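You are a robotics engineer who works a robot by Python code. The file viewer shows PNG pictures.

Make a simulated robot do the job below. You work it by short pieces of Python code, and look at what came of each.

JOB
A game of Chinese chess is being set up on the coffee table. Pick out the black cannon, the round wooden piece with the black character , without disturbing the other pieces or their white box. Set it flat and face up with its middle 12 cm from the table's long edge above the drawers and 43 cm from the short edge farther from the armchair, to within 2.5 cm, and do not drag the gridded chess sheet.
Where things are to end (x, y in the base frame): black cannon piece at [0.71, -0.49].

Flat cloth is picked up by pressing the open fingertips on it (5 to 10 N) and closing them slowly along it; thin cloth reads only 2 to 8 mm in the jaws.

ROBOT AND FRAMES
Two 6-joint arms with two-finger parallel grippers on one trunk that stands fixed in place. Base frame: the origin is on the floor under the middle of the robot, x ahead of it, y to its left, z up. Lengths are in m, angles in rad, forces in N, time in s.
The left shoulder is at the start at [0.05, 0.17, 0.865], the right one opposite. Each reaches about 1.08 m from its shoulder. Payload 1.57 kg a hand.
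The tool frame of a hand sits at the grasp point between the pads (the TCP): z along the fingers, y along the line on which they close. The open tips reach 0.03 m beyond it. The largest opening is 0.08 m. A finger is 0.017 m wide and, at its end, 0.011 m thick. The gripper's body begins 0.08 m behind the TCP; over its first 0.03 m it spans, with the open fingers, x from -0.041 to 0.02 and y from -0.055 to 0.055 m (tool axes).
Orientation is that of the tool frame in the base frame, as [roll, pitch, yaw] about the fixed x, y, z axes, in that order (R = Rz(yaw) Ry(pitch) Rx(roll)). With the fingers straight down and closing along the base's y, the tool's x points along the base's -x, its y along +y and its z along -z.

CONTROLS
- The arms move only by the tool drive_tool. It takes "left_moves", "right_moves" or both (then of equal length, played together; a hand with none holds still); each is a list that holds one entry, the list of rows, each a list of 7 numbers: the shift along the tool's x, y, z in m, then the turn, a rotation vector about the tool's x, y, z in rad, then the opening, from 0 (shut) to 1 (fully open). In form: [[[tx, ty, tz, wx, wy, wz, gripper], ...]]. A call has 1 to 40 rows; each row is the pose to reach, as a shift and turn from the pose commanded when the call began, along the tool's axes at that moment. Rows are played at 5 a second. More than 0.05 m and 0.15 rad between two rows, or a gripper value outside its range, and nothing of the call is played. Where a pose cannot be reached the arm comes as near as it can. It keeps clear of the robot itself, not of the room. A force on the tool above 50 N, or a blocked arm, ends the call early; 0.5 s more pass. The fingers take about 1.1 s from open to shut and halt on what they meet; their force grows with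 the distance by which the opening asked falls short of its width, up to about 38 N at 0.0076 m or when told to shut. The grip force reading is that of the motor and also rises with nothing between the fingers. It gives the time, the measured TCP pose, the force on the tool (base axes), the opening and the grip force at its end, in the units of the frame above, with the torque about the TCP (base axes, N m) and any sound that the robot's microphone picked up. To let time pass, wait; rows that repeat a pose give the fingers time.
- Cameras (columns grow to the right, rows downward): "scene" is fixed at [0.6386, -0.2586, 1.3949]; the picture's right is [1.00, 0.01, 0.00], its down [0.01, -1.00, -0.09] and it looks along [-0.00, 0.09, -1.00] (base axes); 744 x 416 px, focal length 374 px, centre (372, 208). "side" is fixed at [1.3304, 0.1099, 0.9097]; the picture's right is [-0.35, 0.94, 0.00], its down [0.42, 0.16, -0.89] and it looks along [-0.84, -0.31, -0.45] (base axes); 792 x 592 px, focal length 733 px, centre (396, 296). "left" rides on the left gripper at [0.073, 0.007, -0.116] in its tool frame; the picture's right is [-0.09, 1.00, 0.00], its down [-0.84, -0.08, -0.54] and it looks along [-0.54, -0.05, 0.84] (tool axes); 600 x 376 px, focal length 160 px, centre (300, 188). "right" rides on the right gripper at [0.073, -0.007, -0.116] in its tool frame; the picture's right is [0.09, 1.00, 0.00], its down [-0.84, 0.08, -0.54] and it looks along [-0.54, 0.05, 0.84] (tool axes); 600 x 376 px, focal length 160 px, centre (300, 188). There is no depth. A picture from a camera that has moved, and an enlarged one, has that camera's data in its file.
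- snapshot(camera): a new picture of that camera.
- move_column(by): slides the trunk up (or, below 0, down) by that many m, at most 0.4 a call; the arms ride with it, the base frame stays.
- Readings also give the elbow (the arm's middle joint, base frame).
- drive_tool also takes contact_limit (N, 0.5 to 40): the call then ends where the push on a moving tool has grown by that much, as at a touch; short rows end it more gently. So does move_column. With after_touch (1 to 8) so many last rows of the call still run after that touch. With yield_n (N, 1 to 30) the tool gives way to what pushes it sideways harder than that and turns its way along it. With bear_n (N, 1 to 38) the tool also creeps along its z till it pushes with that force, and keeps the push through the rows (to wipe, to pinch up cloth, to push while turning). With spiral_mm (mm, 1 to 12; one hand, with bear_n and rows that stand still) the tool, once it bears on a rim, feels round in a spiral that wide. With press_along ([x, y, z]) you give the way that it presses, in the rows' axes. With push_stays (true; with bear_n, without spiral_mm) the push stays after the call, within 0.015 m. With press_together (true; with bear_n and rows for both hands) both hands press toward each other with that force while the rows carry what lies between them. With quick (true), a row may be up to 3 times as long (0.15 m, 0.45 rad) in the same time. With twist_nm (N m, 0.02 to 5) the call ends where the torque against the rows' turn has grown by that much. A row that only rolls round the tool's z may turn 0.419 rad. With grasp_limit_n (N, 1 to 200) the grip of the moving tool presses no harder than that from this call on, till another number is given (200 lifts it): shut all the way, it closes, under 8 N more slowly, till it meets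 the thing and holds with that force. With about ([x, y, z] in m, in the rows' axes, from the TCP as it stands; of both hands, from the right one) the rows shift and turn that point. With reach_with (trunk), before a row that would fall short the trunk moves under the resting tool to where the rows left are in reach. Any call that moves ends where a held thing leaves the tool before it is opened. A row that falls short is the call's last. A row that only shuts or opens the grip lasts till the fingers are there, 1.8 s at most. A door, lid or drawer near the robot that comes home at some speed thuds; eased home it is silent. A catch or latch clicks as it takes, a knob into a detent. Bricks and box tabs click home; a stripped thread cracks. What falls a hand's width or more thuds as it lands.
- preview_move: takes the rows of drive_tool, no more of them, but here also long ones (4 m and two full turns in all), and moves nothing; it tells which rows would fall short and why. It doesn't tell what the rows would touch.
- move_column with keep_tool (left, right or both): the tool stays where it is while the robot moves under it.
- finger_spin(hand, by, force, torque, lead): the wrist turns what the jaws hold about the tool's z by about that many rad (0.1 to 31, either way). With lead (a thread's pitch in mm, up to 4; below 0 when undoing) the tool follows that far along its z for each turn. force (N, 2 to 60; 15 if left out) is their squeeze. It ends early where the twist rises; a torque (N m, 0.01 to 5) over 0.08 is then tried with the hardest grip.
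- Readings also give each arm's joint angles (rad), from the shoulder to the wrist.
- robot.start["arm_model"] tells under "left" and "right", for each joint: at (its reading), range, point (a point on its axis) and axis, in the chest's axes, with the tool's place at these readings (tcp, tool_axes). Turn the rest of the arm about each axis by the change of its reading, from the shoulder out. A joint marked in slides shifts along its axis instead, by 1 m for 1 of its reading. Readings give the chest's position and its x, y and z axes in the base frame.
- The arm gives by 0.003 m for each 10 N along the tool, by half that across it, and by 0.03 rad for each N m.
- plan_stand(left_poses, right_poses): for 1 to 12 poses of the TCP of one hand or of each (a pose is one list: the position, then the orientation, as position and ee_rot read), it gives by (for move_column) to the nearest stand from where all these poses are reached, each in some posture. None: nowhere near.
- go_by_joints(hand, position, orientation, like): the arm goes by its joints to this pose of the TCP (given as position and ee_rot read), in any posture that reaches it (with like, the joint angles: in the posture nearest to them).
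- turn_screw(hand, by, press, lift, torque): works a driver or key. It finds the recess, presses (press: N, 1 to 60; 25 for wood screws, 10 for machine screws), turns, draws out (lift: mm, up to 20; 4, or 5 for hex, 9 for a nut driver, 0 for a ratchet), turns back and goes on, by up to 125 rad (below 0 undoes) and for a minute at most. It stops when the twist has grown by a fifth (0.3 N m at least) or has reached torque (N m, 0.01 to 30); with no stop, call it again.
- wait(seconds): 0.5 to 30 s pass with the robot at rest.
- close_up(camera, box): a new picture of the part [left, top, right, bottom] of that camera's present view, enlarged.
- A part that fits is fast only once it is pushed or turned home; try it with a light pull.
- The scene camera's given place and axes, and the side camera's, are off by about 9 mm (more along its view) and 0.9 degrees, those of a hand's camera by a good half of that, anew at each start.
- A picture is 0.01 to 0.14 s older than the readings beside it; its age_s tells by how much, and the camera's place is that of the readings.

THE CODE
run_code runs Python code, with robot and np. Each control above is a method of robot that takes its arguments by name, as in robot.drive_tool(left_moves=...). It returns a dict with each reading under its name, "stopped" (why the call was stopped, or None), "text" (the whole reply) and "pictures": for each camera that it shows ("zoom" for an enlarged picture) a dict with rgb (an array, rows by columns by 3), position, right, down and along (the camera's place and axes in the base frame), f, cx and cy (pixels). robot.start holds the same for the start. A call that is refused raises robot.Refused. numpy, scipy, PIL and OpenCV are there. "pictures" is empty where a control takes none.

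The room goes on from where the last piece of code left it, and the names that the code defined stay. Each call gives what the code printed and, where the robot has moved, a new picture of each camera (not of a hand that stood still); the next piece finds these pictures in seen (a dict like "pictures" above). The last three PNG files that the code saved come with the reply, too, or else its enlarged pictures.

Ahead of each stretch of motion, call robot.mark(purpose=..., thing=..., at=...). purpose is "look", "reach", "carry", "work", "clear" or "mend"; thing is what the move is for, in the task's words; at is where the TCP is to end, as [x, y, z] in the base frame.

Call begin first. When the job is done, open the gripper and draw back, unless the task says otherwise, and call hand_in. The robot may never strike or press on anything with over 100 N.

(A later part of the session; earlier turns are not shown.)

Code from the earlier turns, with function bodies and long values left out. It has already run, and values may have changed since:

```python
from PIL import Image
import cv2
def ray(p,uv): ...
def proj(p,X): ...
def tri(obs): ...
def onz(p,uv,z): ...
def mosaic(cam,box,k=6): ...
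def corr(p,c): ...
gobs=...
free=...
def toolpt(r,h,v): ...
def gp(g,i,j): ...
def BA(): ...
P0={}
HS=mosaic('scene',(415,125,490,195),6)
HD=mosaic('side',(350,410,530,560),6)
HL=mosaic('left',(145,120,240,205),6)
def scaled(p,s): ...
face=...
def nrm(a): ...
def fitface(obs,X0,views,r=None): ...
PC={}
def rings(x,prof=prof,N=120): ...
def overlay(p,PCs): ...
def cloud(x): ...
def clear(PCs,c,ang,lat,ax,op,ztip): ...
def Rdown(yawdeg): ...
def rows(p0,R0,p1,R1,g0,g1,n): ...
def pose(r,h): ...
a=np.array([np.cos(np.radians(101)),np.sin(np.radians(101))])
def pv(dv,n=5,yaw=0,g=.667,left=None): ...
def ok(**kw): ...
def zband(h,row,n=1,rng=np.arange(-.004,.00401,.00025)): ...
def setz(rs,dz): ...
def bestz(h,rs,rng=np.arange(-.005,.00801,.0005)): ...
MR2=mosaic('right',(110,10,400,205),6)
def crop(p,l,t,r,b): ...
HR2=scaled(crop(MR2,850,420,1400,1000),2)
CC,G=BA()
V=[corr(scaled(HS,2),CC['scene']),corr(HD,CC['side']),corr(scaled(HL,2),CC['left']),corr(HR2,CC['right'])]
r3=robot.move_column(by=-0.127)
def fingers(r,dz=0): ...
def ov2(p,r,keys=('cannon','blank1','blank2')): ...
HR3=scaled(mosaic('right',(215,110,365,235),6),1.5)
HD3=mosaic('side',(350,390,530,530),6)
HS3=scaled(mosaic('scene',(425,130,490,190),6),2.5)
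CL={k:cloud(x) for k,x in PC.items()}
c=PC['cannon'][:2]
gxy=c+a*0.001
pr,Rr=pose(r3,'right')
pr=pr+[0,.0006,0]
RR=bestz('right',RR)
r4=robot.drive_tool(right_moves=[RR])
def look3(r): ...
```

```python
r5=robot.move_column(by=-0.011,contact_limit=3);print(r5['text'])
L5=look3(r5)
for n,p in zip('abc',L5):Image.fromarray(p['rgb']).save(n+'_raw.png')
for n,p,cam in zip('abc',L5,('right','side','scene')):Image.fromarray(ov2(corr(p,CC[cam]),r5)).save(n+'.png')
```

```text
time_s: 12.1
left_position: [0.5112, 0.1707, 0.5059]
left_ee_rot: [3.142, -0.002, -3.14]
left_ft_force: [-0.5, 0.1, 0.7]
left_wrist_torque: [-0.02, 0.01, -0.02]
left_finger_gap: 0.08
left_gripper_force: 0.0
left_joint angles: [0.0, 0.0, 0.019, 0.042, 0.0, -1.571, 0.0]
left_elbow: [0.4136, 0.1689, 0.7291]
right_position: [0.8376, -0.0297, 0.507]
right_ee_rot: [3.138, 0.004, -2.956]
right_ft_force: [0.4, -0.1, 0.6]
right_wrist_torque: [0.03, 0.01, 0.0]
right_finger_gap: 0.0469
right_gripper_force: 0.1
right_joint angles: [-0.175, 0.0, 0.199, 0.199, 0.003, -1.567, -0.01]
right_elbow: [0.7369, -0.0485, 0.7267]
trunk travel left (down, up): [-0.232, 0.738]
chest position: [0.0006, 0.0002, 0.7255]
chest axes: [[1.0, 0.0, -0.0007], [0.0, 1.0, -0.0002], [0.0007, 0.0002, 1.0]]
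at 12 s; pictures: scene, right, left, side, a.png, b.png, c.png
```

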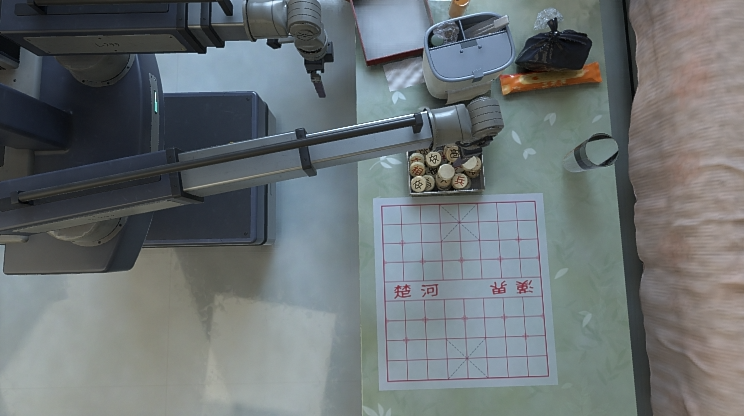

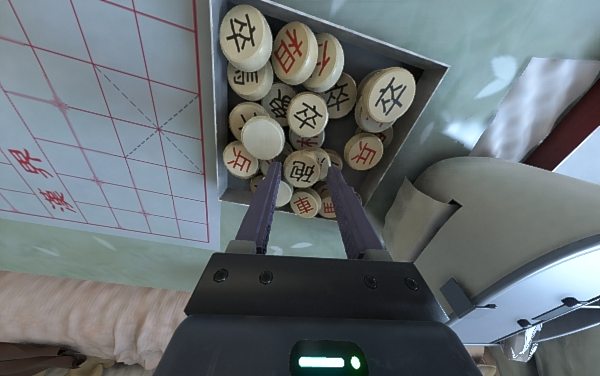

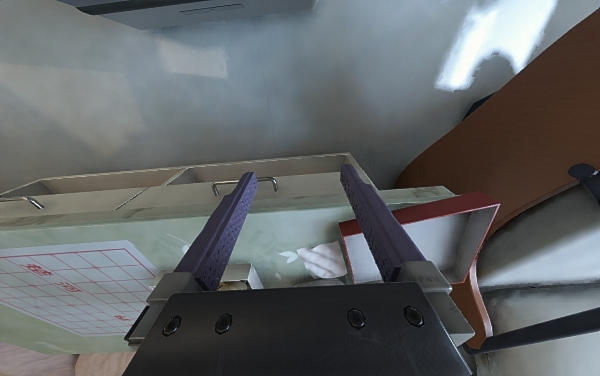

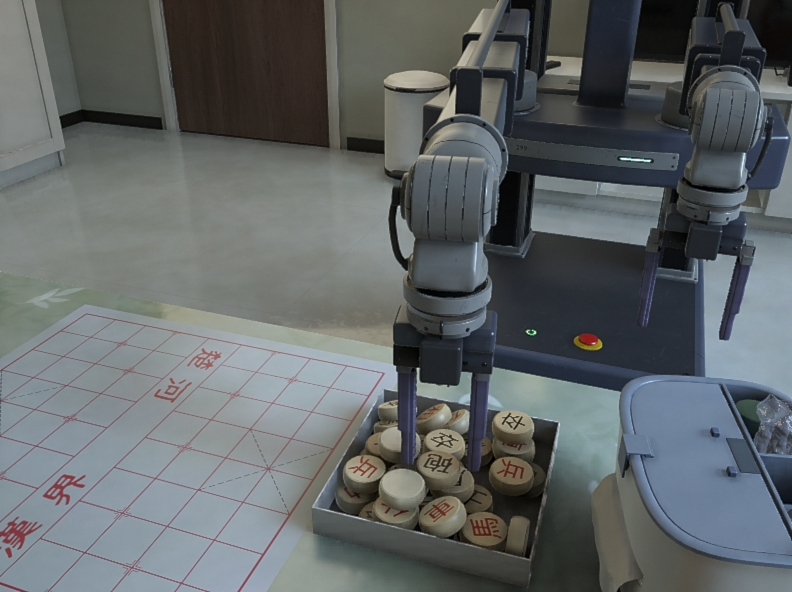

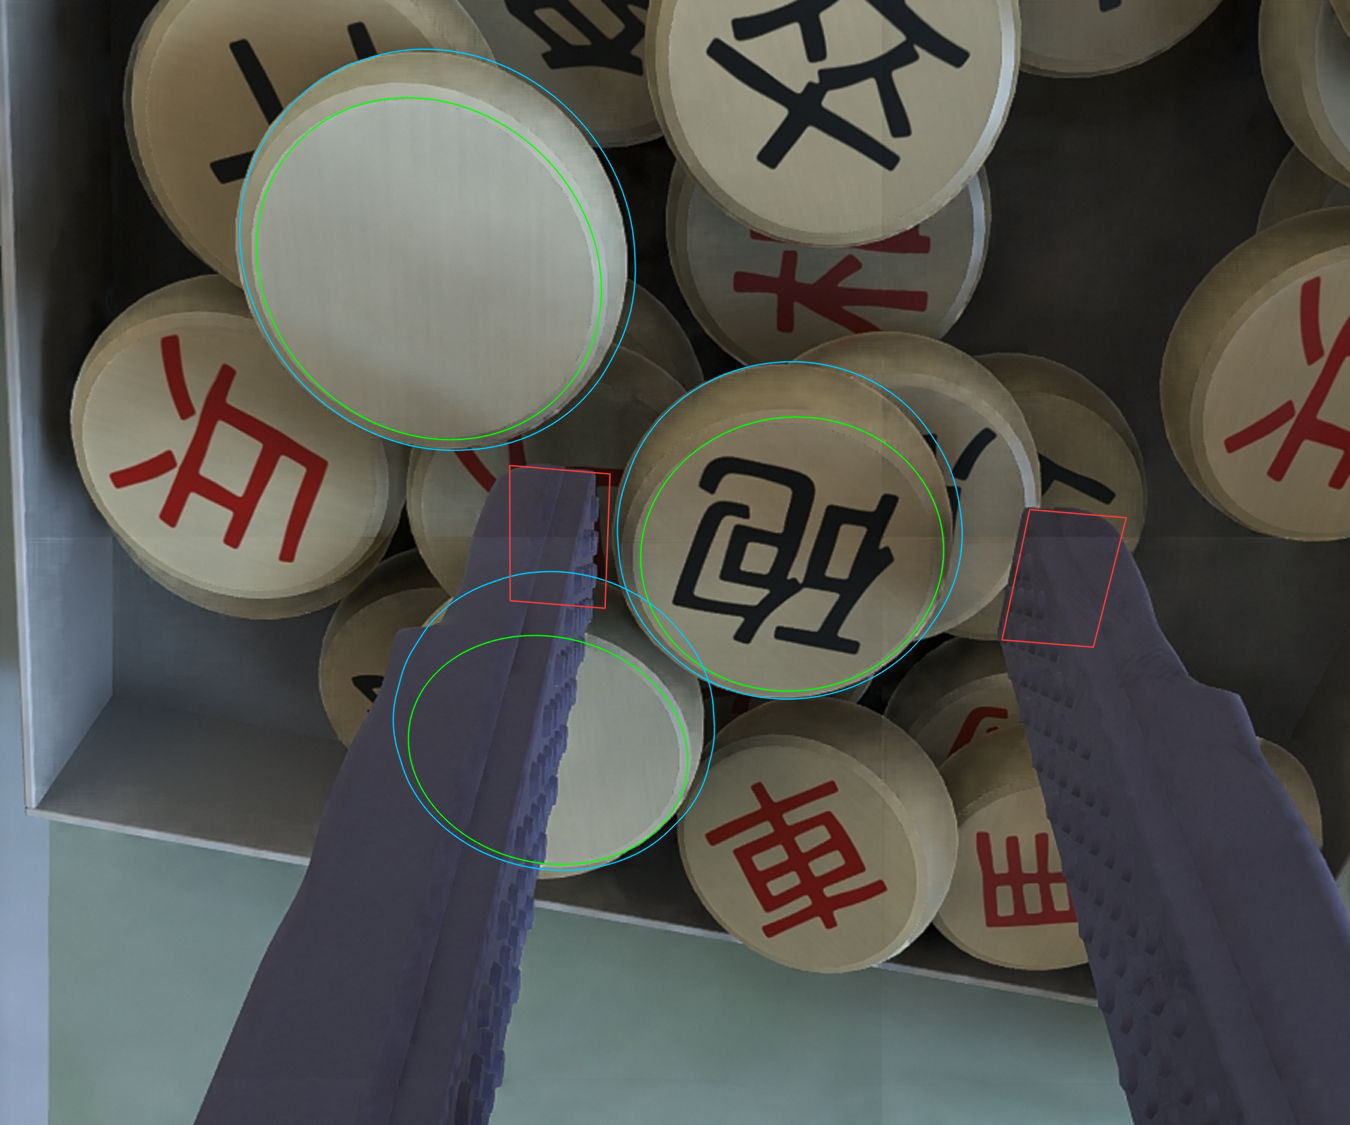

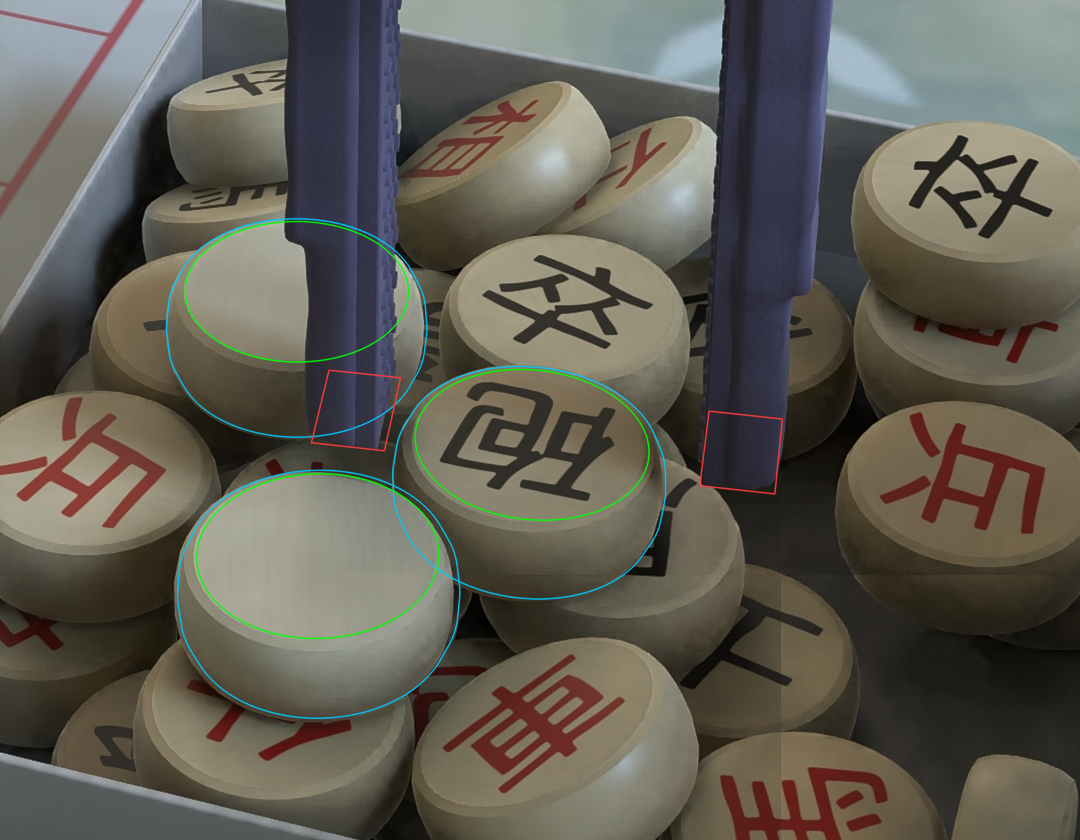

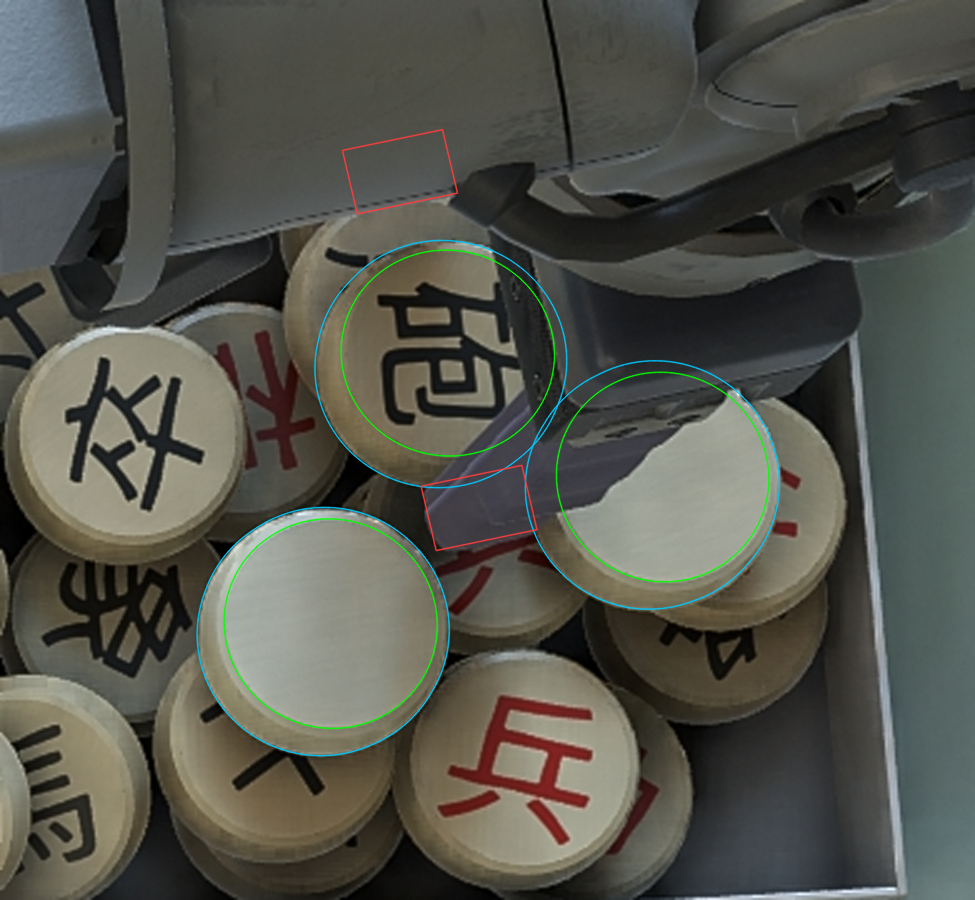

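```python
r6=robot.move_column(by=-0.012,contact_limit=3);print(r6['text'])
def raw3():
    HR=scaled(mosaic('right',(215,110,365,235),6),1.5)
    HD_=mosaic('side',(350,390,530,530),6)
    for n,p in zip('ab',(HR,HD_)):Image.fromarray(p['rgb']).save(n+'.png')
    return HR,HD_
L6=raw3()
```

```text
time_s: 13.3
left_position: [0.5114, 0.1702, 0.4941]
left_ee_rot: [3.142, -0.002, -3.14]
left_ft_force: [0.3, 0.2, -0.2]
left_wrist_torque: [0.02, 0.05, -0.03]
left_finger_gap: 0.08
left_gripper_force: 0.1
left_joint angles: [0.002, 0.0, 0.019, 0.042, 0.0, -1.571, -0.002]
left_elbow: [0.4105, 0.1681, 0.7182]
right_position: [0.8378, -0.0303, 0.4941]
right_ee_rot: [3.138, 0.004, -2.956]
right_ft_force: [0.0, -0.1, 0.0]
right_wrist_torque: [0.0, -0.01, -0.03]
right_finger_gap: 0.0469
right_gripper_force: 0.0
right_joint angles: [-0.175, 0.0, 0.199, 0.199, 0.003, -1.567, -0.01]
right_elbow: [0.739, -0.047, 0.7162]
trunk travel left (down, up): [-0.22, 0.75]
chest position: [0.0007, -0.0, 0.7149]
chest axes: [[1.0, 0.0, -0.0006], [0.0, 1.0, -0.0002], [0.0006, 0.0002, 1.0]]
at 13 s; pictures: scene, right, left, side, a.png, b.png
```

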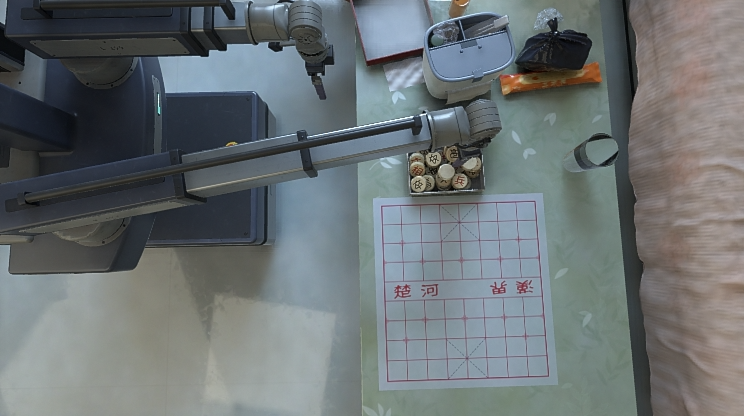

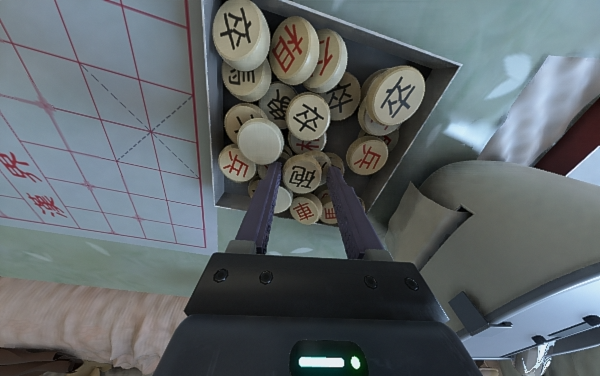

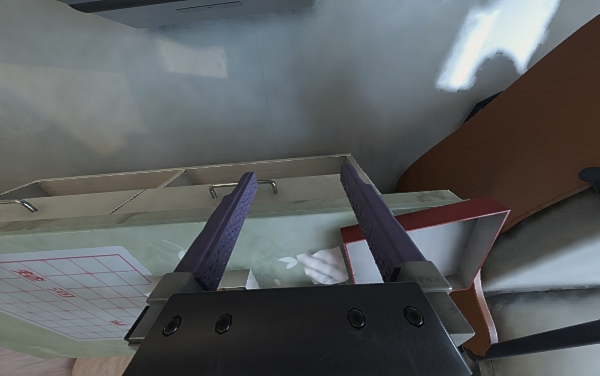

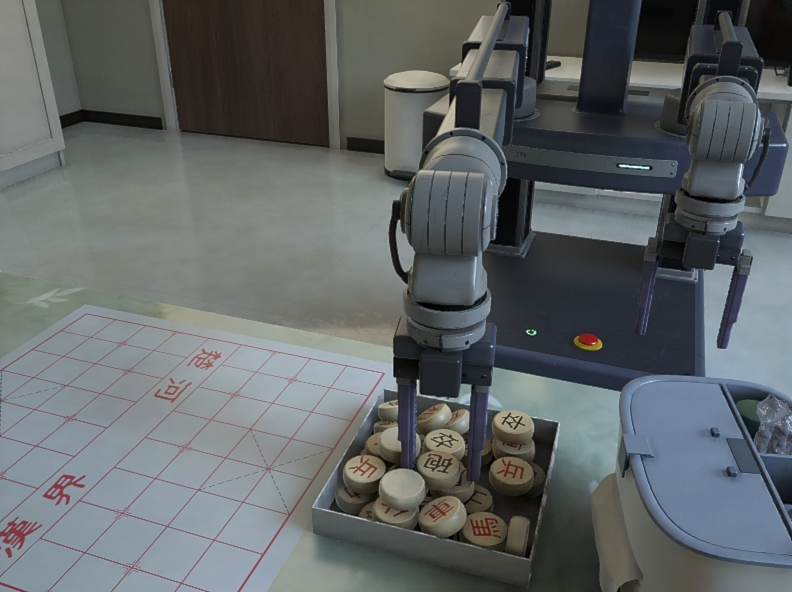

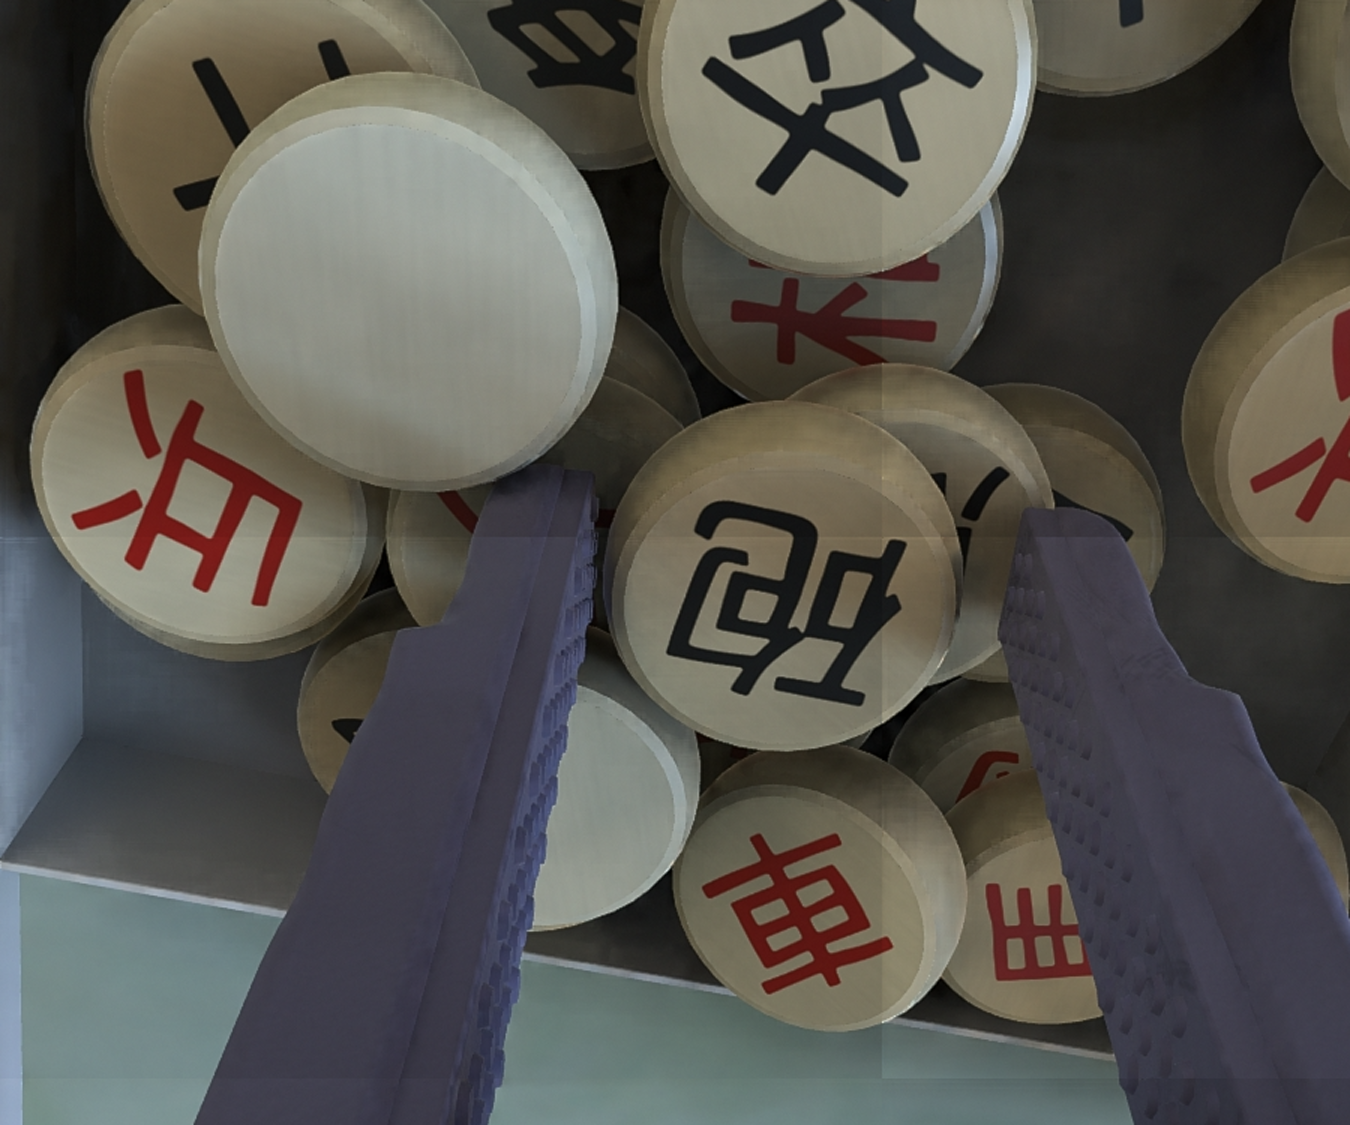

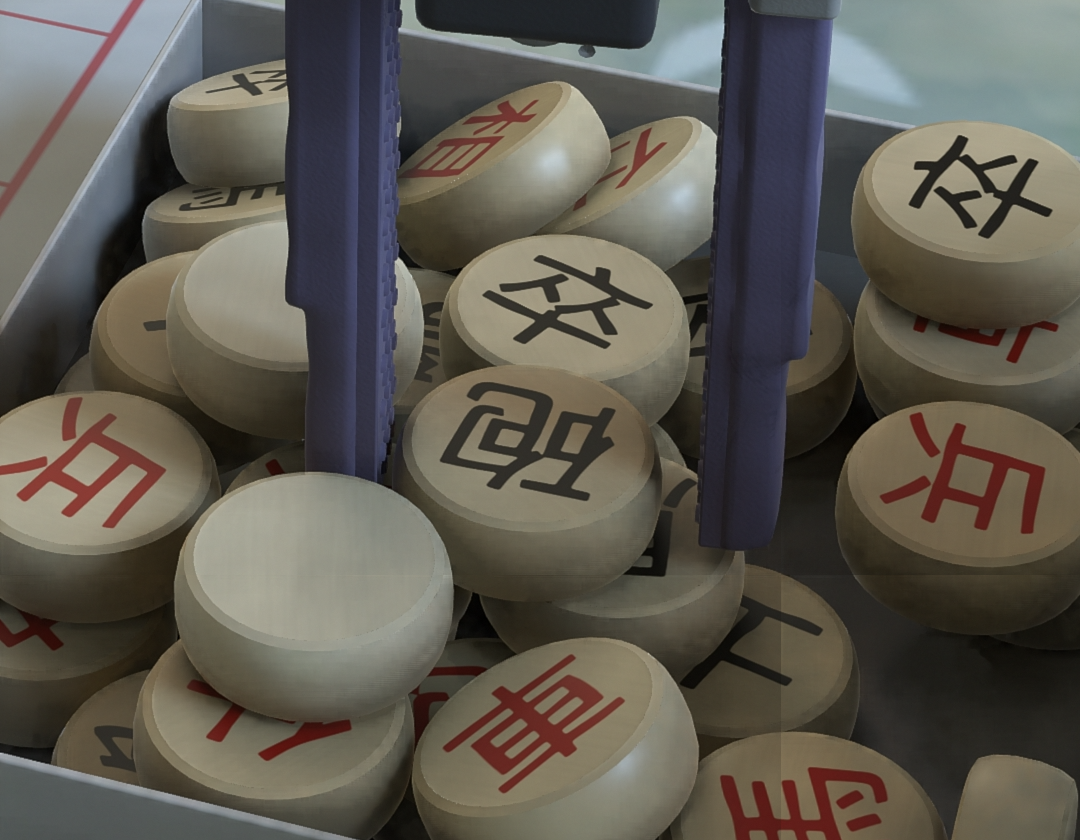

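```python
r7=robot.drive_tool(right_moves=[[[0,0,0,0,0,0,0]]],grasp_limit_n=7.5);print(r7['text'])
L7=raw3()
```

```text
time_s: 14.3
left_position: [0.5114, 0.1702, 0.4943]
left_ee_rot: [3.142, -0.002, -3.14]
left_ft_force: [-0.2, -0.2, 0.4]
left_mean force: [-0.2, -0.2, -0.44]
left_wrist_torque: [0.0, -0.05, 0.02]
left_finger_gap: 0.08
left_gripper_force: 0.0
left_joint angles: [0.002, 0.0, 0.019, 0.042, 0.0, -1.571, -0.002]
left_elbow: [0.4105, 0.1681, 0.7182]
right_position: [0.8374, -0.0302, 0.4943]
right_ee_rot: [3.138, 0.003, -2.956]
right_ft_force: [-0.4, 0.7, 0.2]
right_mean force: [-0.06, 0.04, -0.11]
right_wrist_torque: [0.01, -0.01, 0.0]
right_finger_gap: 0.0399
right_gripper_force: 7.4
right_joint angles: [-0.176, 0.0, 0.199, 0.199, 0.003, -1.569, -0.01]
right_elbow: [0.739, -0.047, 0.7162]
right joints allow a turn about the tool's z of: [2.967, -2.967]
trunk travel left (down, up): [-0.22, 0.75]
chest position: [0.0006, -0.0001, 0.7151]
chest axes: [[1.0, 0.0, -0.0006], [0.0, 1.0, -0.0002], [0.0006, 0.0002, 1.0]]
at 14 s; pictures: scene, right, side, a.png, b.png
```

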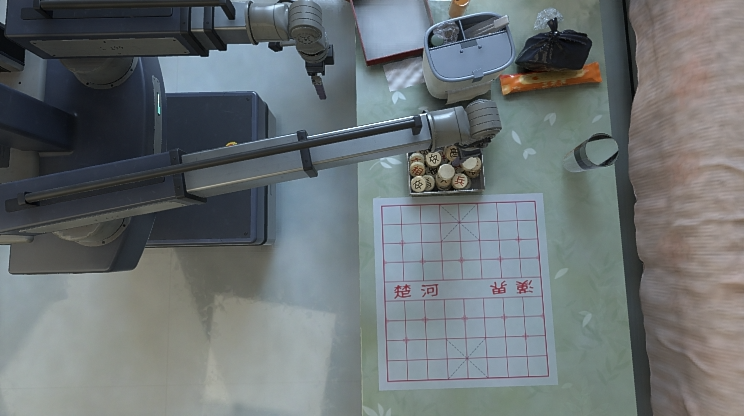

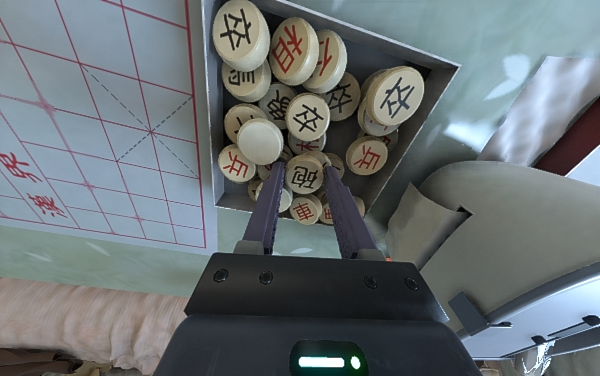

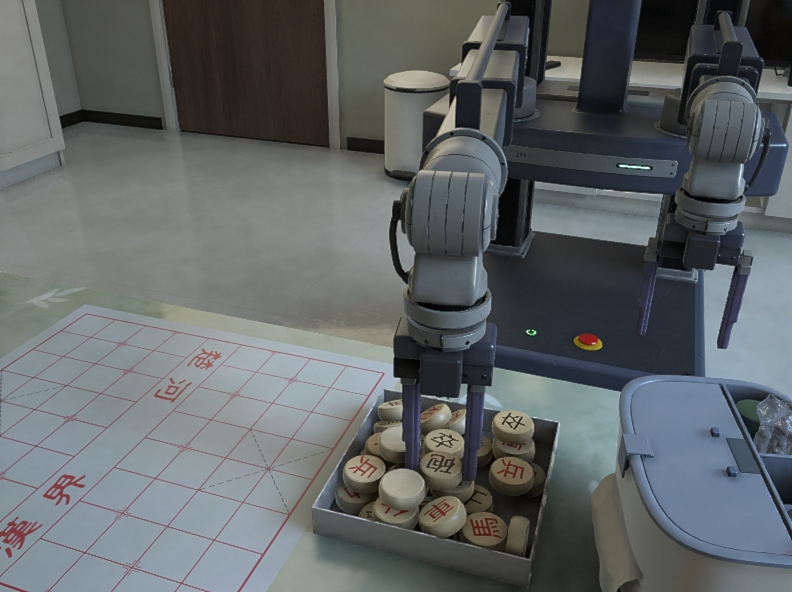

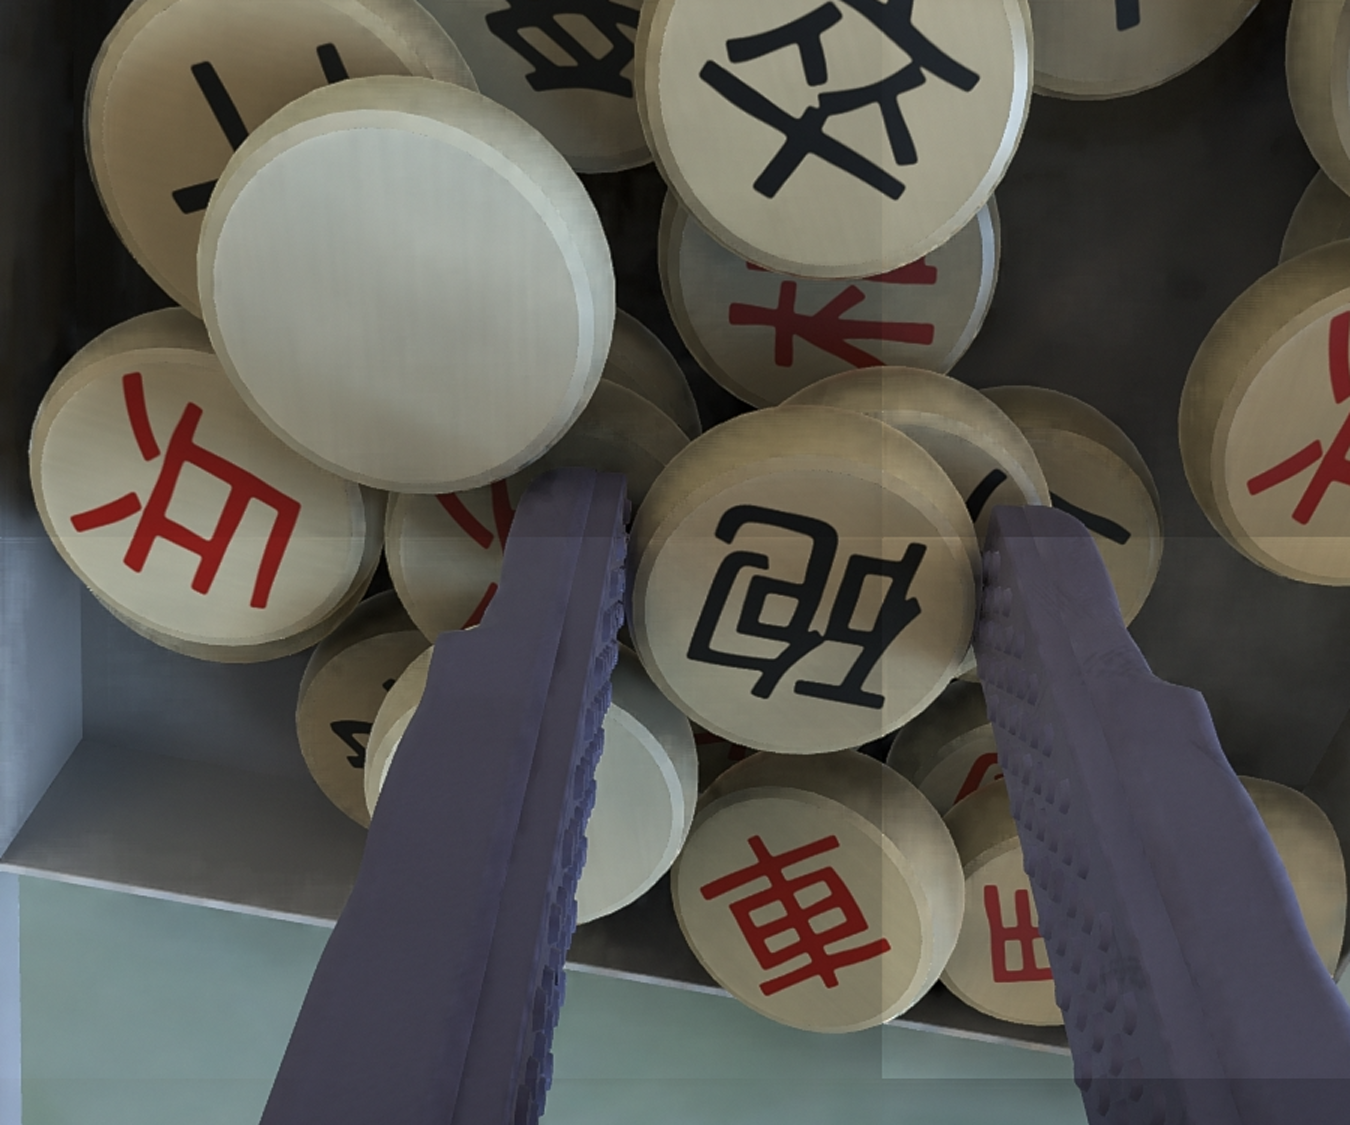

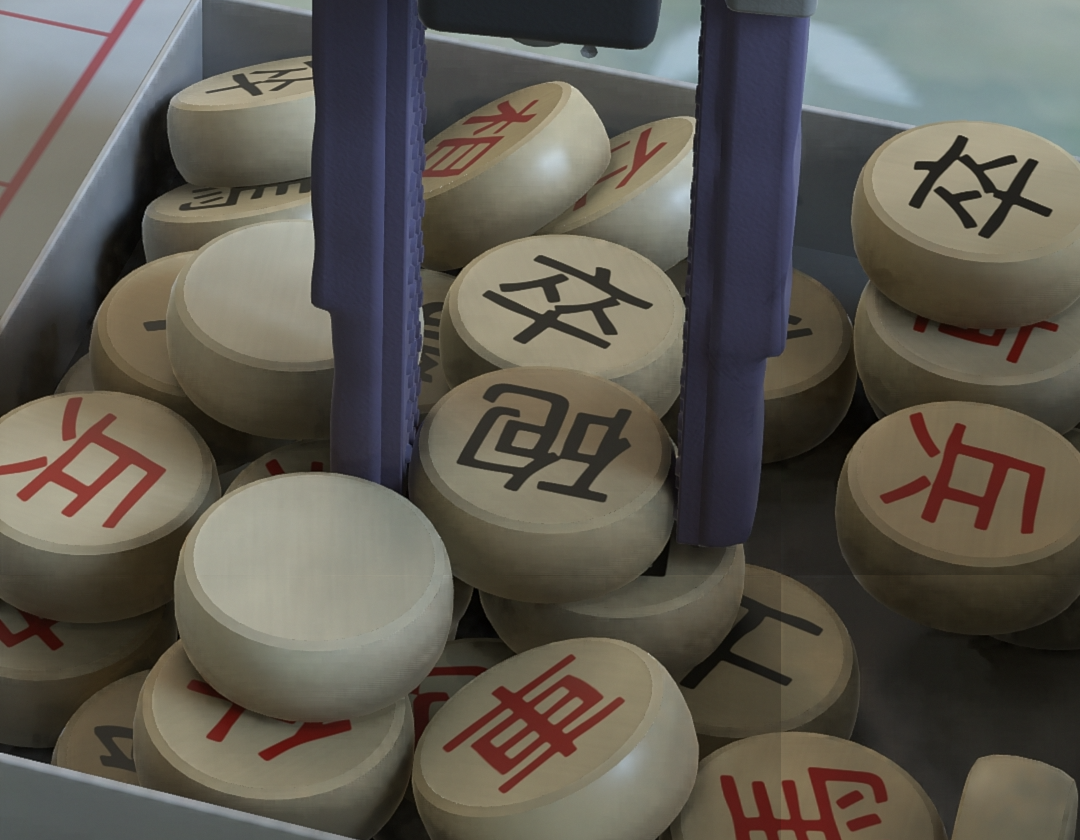

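```python
robot.mark(purpose='carry',thing='black cannon piece',at=[0.709,-0.49,0.464])
r8=robot.move_column(by=0.042);print(r8['text'])
L8=raw3()
```

```text
time_s: 15.5
left_position: [0.513, 0.1704, 0.5361]
left_ee_rot: [3.142, -0.002, -3.14]
left_ft_force: [0.0, -0.2, -0.4]
left_wrist_torque: [0.02, -0.01, 0.02]
left_finger_gap: 0.08
left_gripper_force: 0.1
left_joint angles: [0.0, 0.0, 0.019, 0.042, 0.0, -1.571, 0.0]
left_elbow: [0.4124, 0.1713, 0.7555]
right_position: [0.8369, -0.0291, 0.5366]
right_ee_rot: [3.138, 0.003, -2.956]
right_ft_force: [0.9, -0.2, 0.1]
right_wrist_torque: [-0.02, 0.02, 0.01]
right_finger_gap: 0.0398
right_gripper_force: 6.9
right_joint angles: [-0.176, 0.0, 0.199, 0.199, 0.003, -1.569, -0.009]
right_elbow: [0.735, -0.047, 0.7564]
trunk travel left (down, up): [-0.262, 0.708]
chest position: [0.0007, 0.0004, 0.7574]
chest axes: [[1.0, 0.0, -0.0006], [0.0, 1.0, -0.0002], [0.0006, 0.0002, 1.0]]
at 15 s; pictures: scene, right, left, side, a.png, b.png
```

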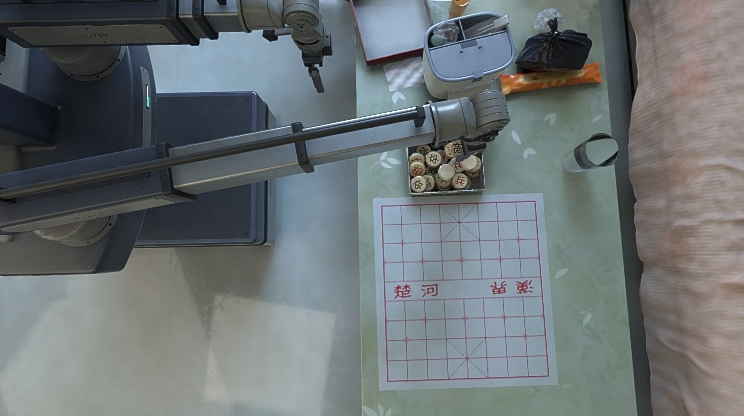

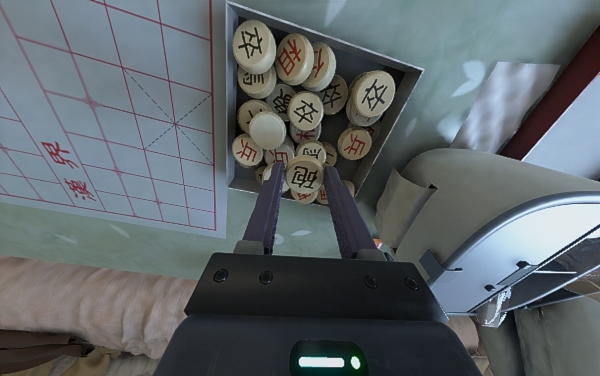

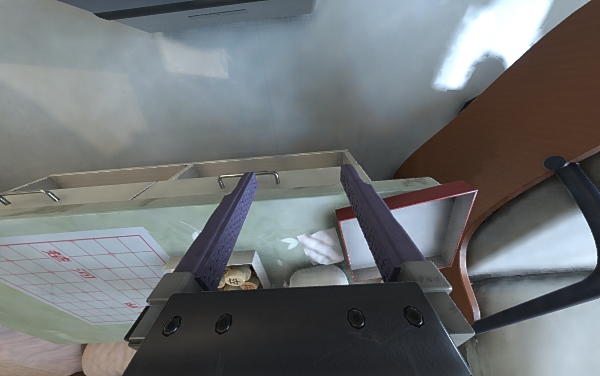

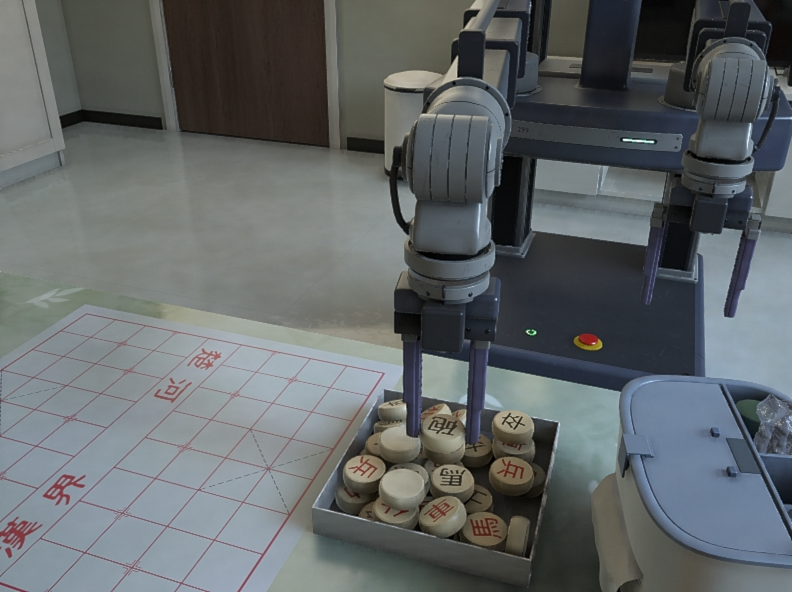

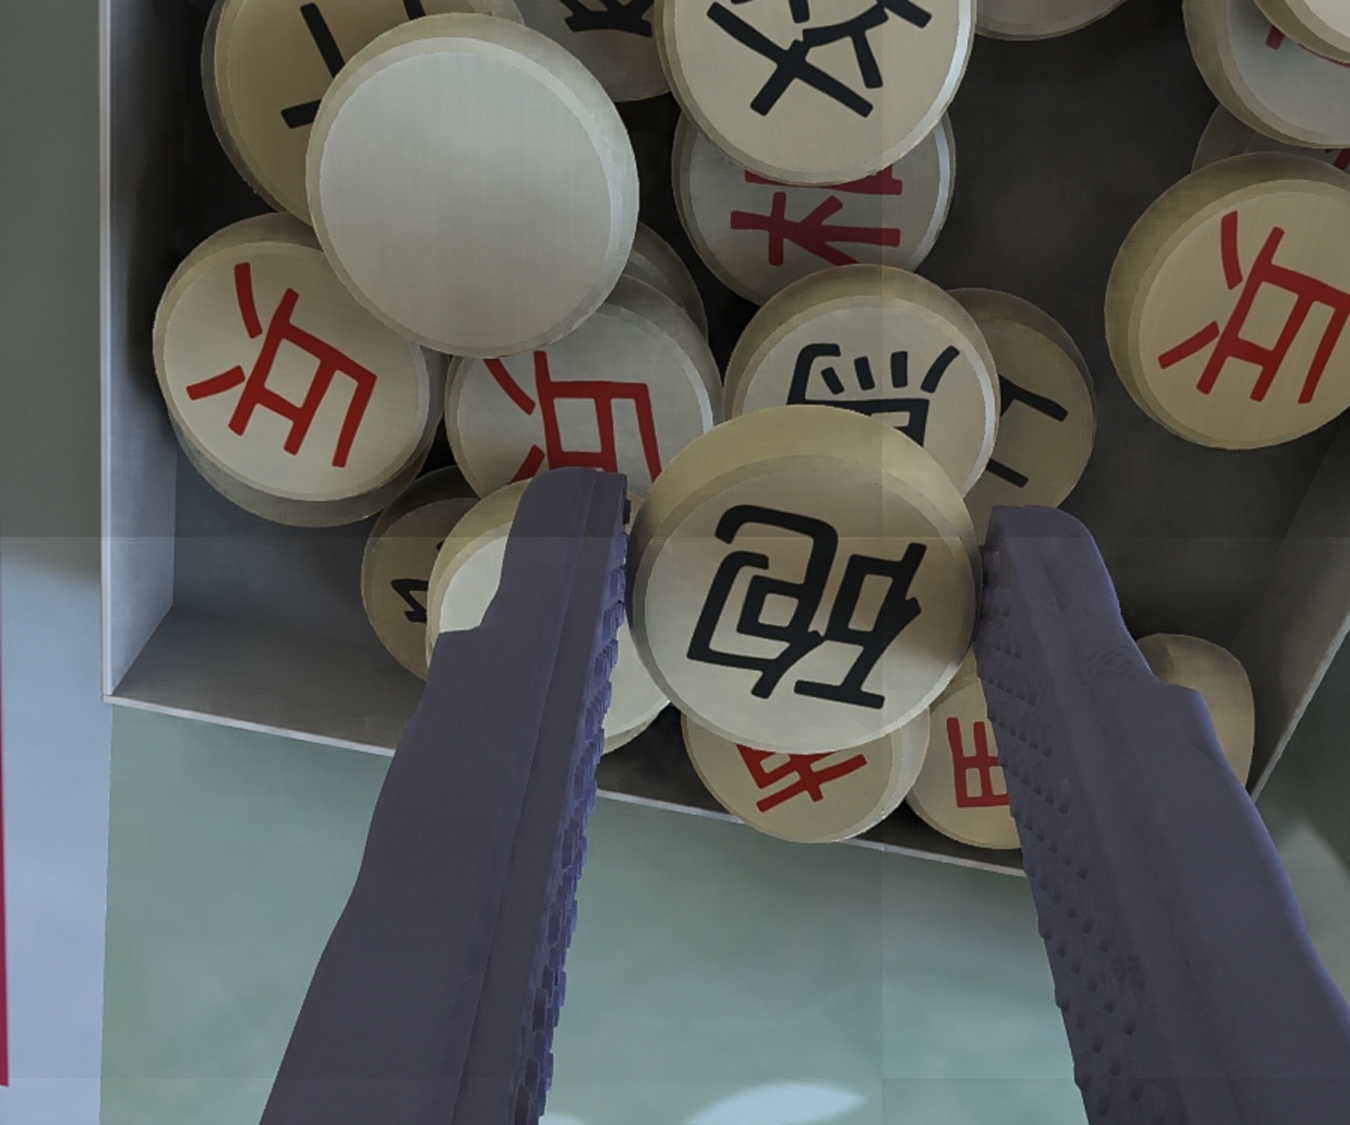

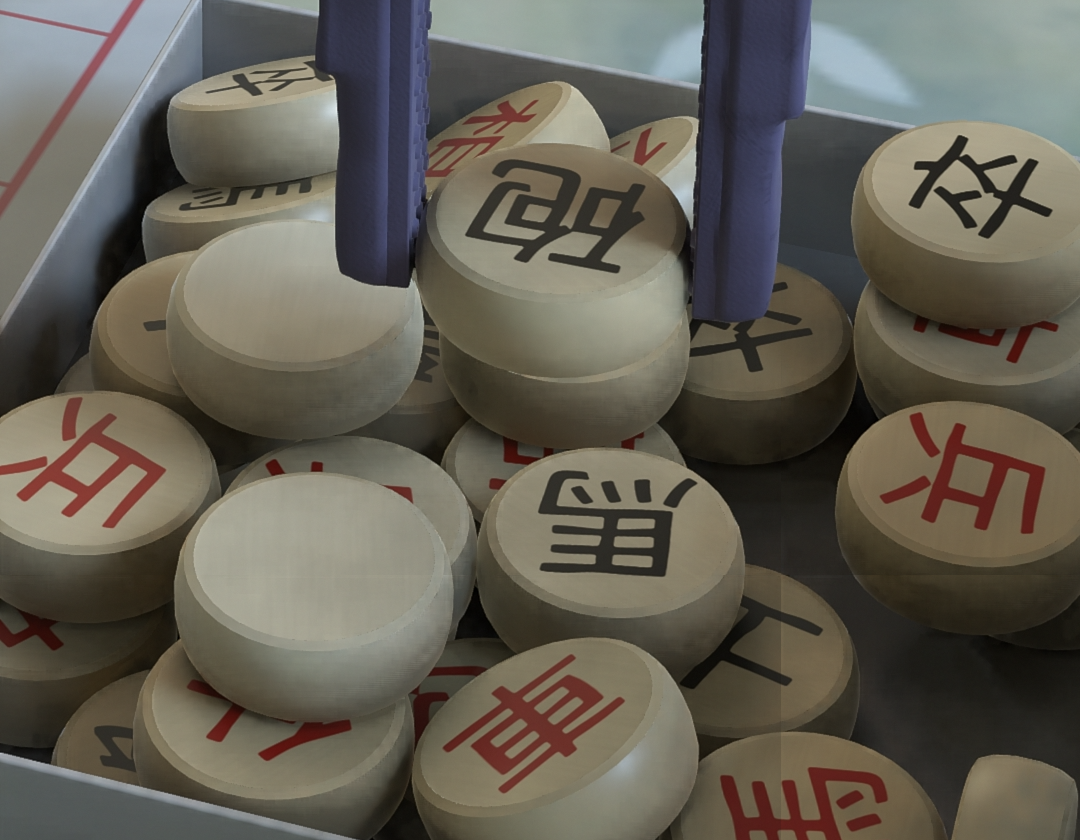

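```python
pr=np.array([0.8373,-0.0299,0.5364]);_,Rr=pose(r8,'right')
RR=rows(pr,Rr,[0.7080,-0.4903,pr[2]],Rr,0,0,20)
print(np.round(RR[-1],4))
rng=np.arange(-.008,.00801,.0005);mid={}
for i in (4,9,14,19):
    b=zband('right',RR[i],5,rng);mid[i]=(min(b)+max(b))/2;print(i,round(RR[i][2],4),min(b),max(b),len(b))
ss=np.array([np.hypot(*r[:2]) for r in RR]);co=np.polyfit(ss[list(mid)],list(mid.values()),1);print(co)
RR3=[[r[0],r[1],float(np.polyval(co,s)),*r[3:]] for r,s in zip(RR,ss)]
for o in(-.0015,-.001,-.0005,0,.0005,.001,.0015):print(o,ok(right_moves=[[[r[0],r[1],r[2]+o,*r[3:]] for r in RR3]]))
```

```text
[ 0.212  -0.4286 -0.0022  0.      0.      0.      0.    ]
4 -0.0003 -0.002 0.0015 8
9 -0.0011 -0.001 0.0005 4
14 -0.0018 -0.0015 0.0005 5
19 -0.0022 -0.001 0.0005 4
[-0.00026983 -0.00023185]
-0.0015 False
-0.001 False
-0.0005 False
0 False
0.0005 True
0.001 True
0.0015 True
at 15 s; pictures: scene, side
```

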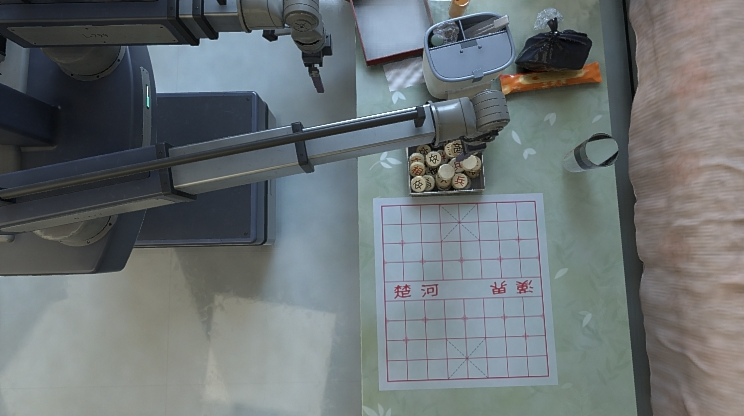

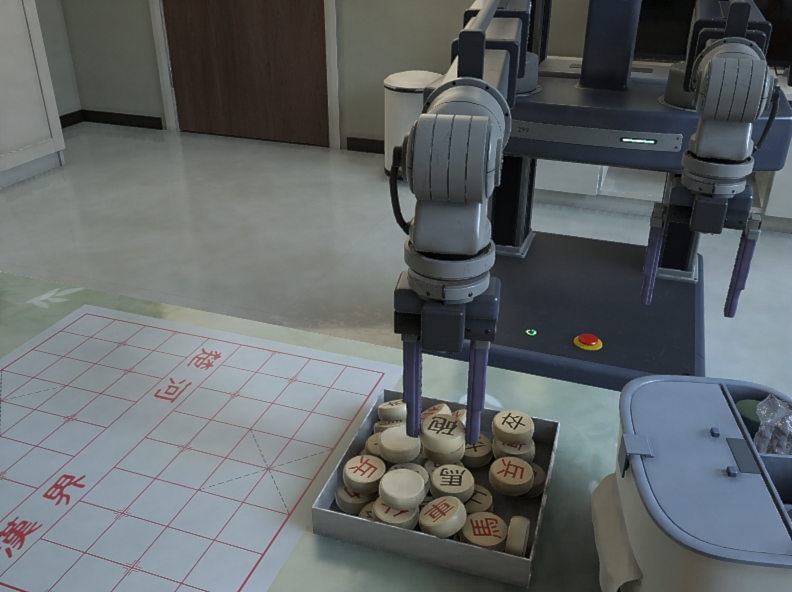

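```python
RR=rows(pr,Rr,[0.7080,-0.4903,pr[2]],Rr,0,0,22);ss=np.array([np.hypot(*r[:2]) for r in RR]);ss/=ss[-1]
def mk(z0,z1): return [[r[0],r[1],float(z0+(z1-z0)*s),*r[3:]] for r,s in zip(RR,ss)]
zs=np.arange(-.003,.00401,.0005);print('z1:',np.round(zs*1e3,1))
for z0 in np.arange(-.002,.00301,.0005):print('%5.1f'%(z0*1e3),''.join('#' if ok(right_moves=[mk(z0,z1)]) else '.' for z1 in zs))
```

```text
z1: [-3.  -2.5 -2.  -1.5 -1.  -0.5  0.   0.5  1.   1.5  2.   2.5  3.   3.5
  4. ]
 -2.0 ........#####..
 -1.5 ........#####..
 -1.0 .......######..
 -0.5 .......######..
  0.0 .......######..
  0.5 .......######..
  1.0 ......#####....
  1.5 ......###......
  2.0 ...............
  2.5 ...............
  3.0 ...............
at 15 s; pictures: scene, side
```

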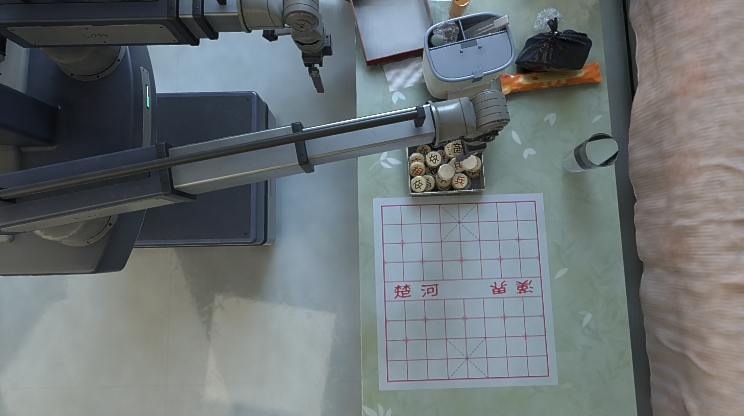

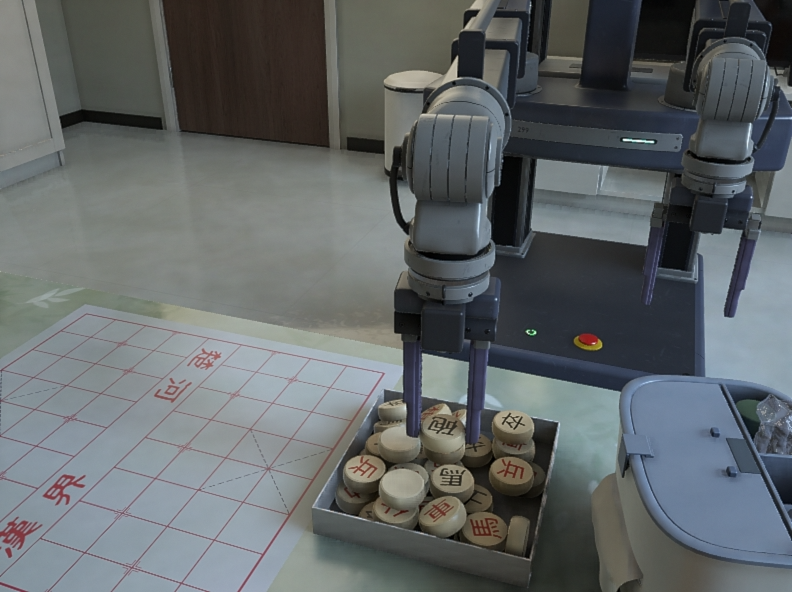

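```python
r9=robot.drive_tool(right_moves=[mk(-0.0003,0.0018)]);print(r9['text'])
HR9=mosaic('right',(200,70,400,235),5)
im=HR9['rgb'].copy();q=corr(HR9,CC['right'])
for X,col in(([0.71,-0.49,G[2]],(0,255,0)),([r9['right_position'][0]+.0016,r9['right_position'][1],G[2]],(0,0,255))):
    cv2.circle(im,tuple(int(v) for v in proj(q,X)),4,col,1)
Image.fromarray(im).save('a.png')
```

```text
time_s: 20.5
left_position: [0.5129, 0.17, 0.5363]
left_ee_rot: [3.14, -0.002, -3.14]
left_ft_force: [0.0, -0.2, 0.4]
left_wrist_torque: [0.03, 0.03, 0.03]
left_finger_gap: 0.08
left_gripper_force: 0.1
left_joint angles: [0.0, 0.0, 0.019, 0.042, 0.0, -1.571, 0.0]
left_elbow: [0.4124, 0.1713, 0.7555]
right_position: [0.7108, -0.492, 0.5359]
right_ee_rot: [-3.141, 0.002, -2.958]
right_ft_force: [0.7, -0.5, 0.7]
right_wrist_torque: [-0.01, -0.03, 0.01]
right_finger_gap: 0.0398
right_gripper_force: 7.2
right_joint angles: [0.452, 0.0, 0.166, 0.166, -0.002, -1.567, -0.637]
right_elbow: [0.6202, -0.4436, 0.7562]
right joints allow a turn about the tool's z of: [0.0, 0.0]
trunk travel left (down, up): [-0.262, 0.708]
chest position: [0.0005, -0.0, 0.7574]
chest axes: [[1.0, 0.0, -0.0005], [0.0, 1.0, 0.0005], [0.0005, -0.0005, 1.0]]
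at 20 s; pictures: scene, right, side, a.png
```

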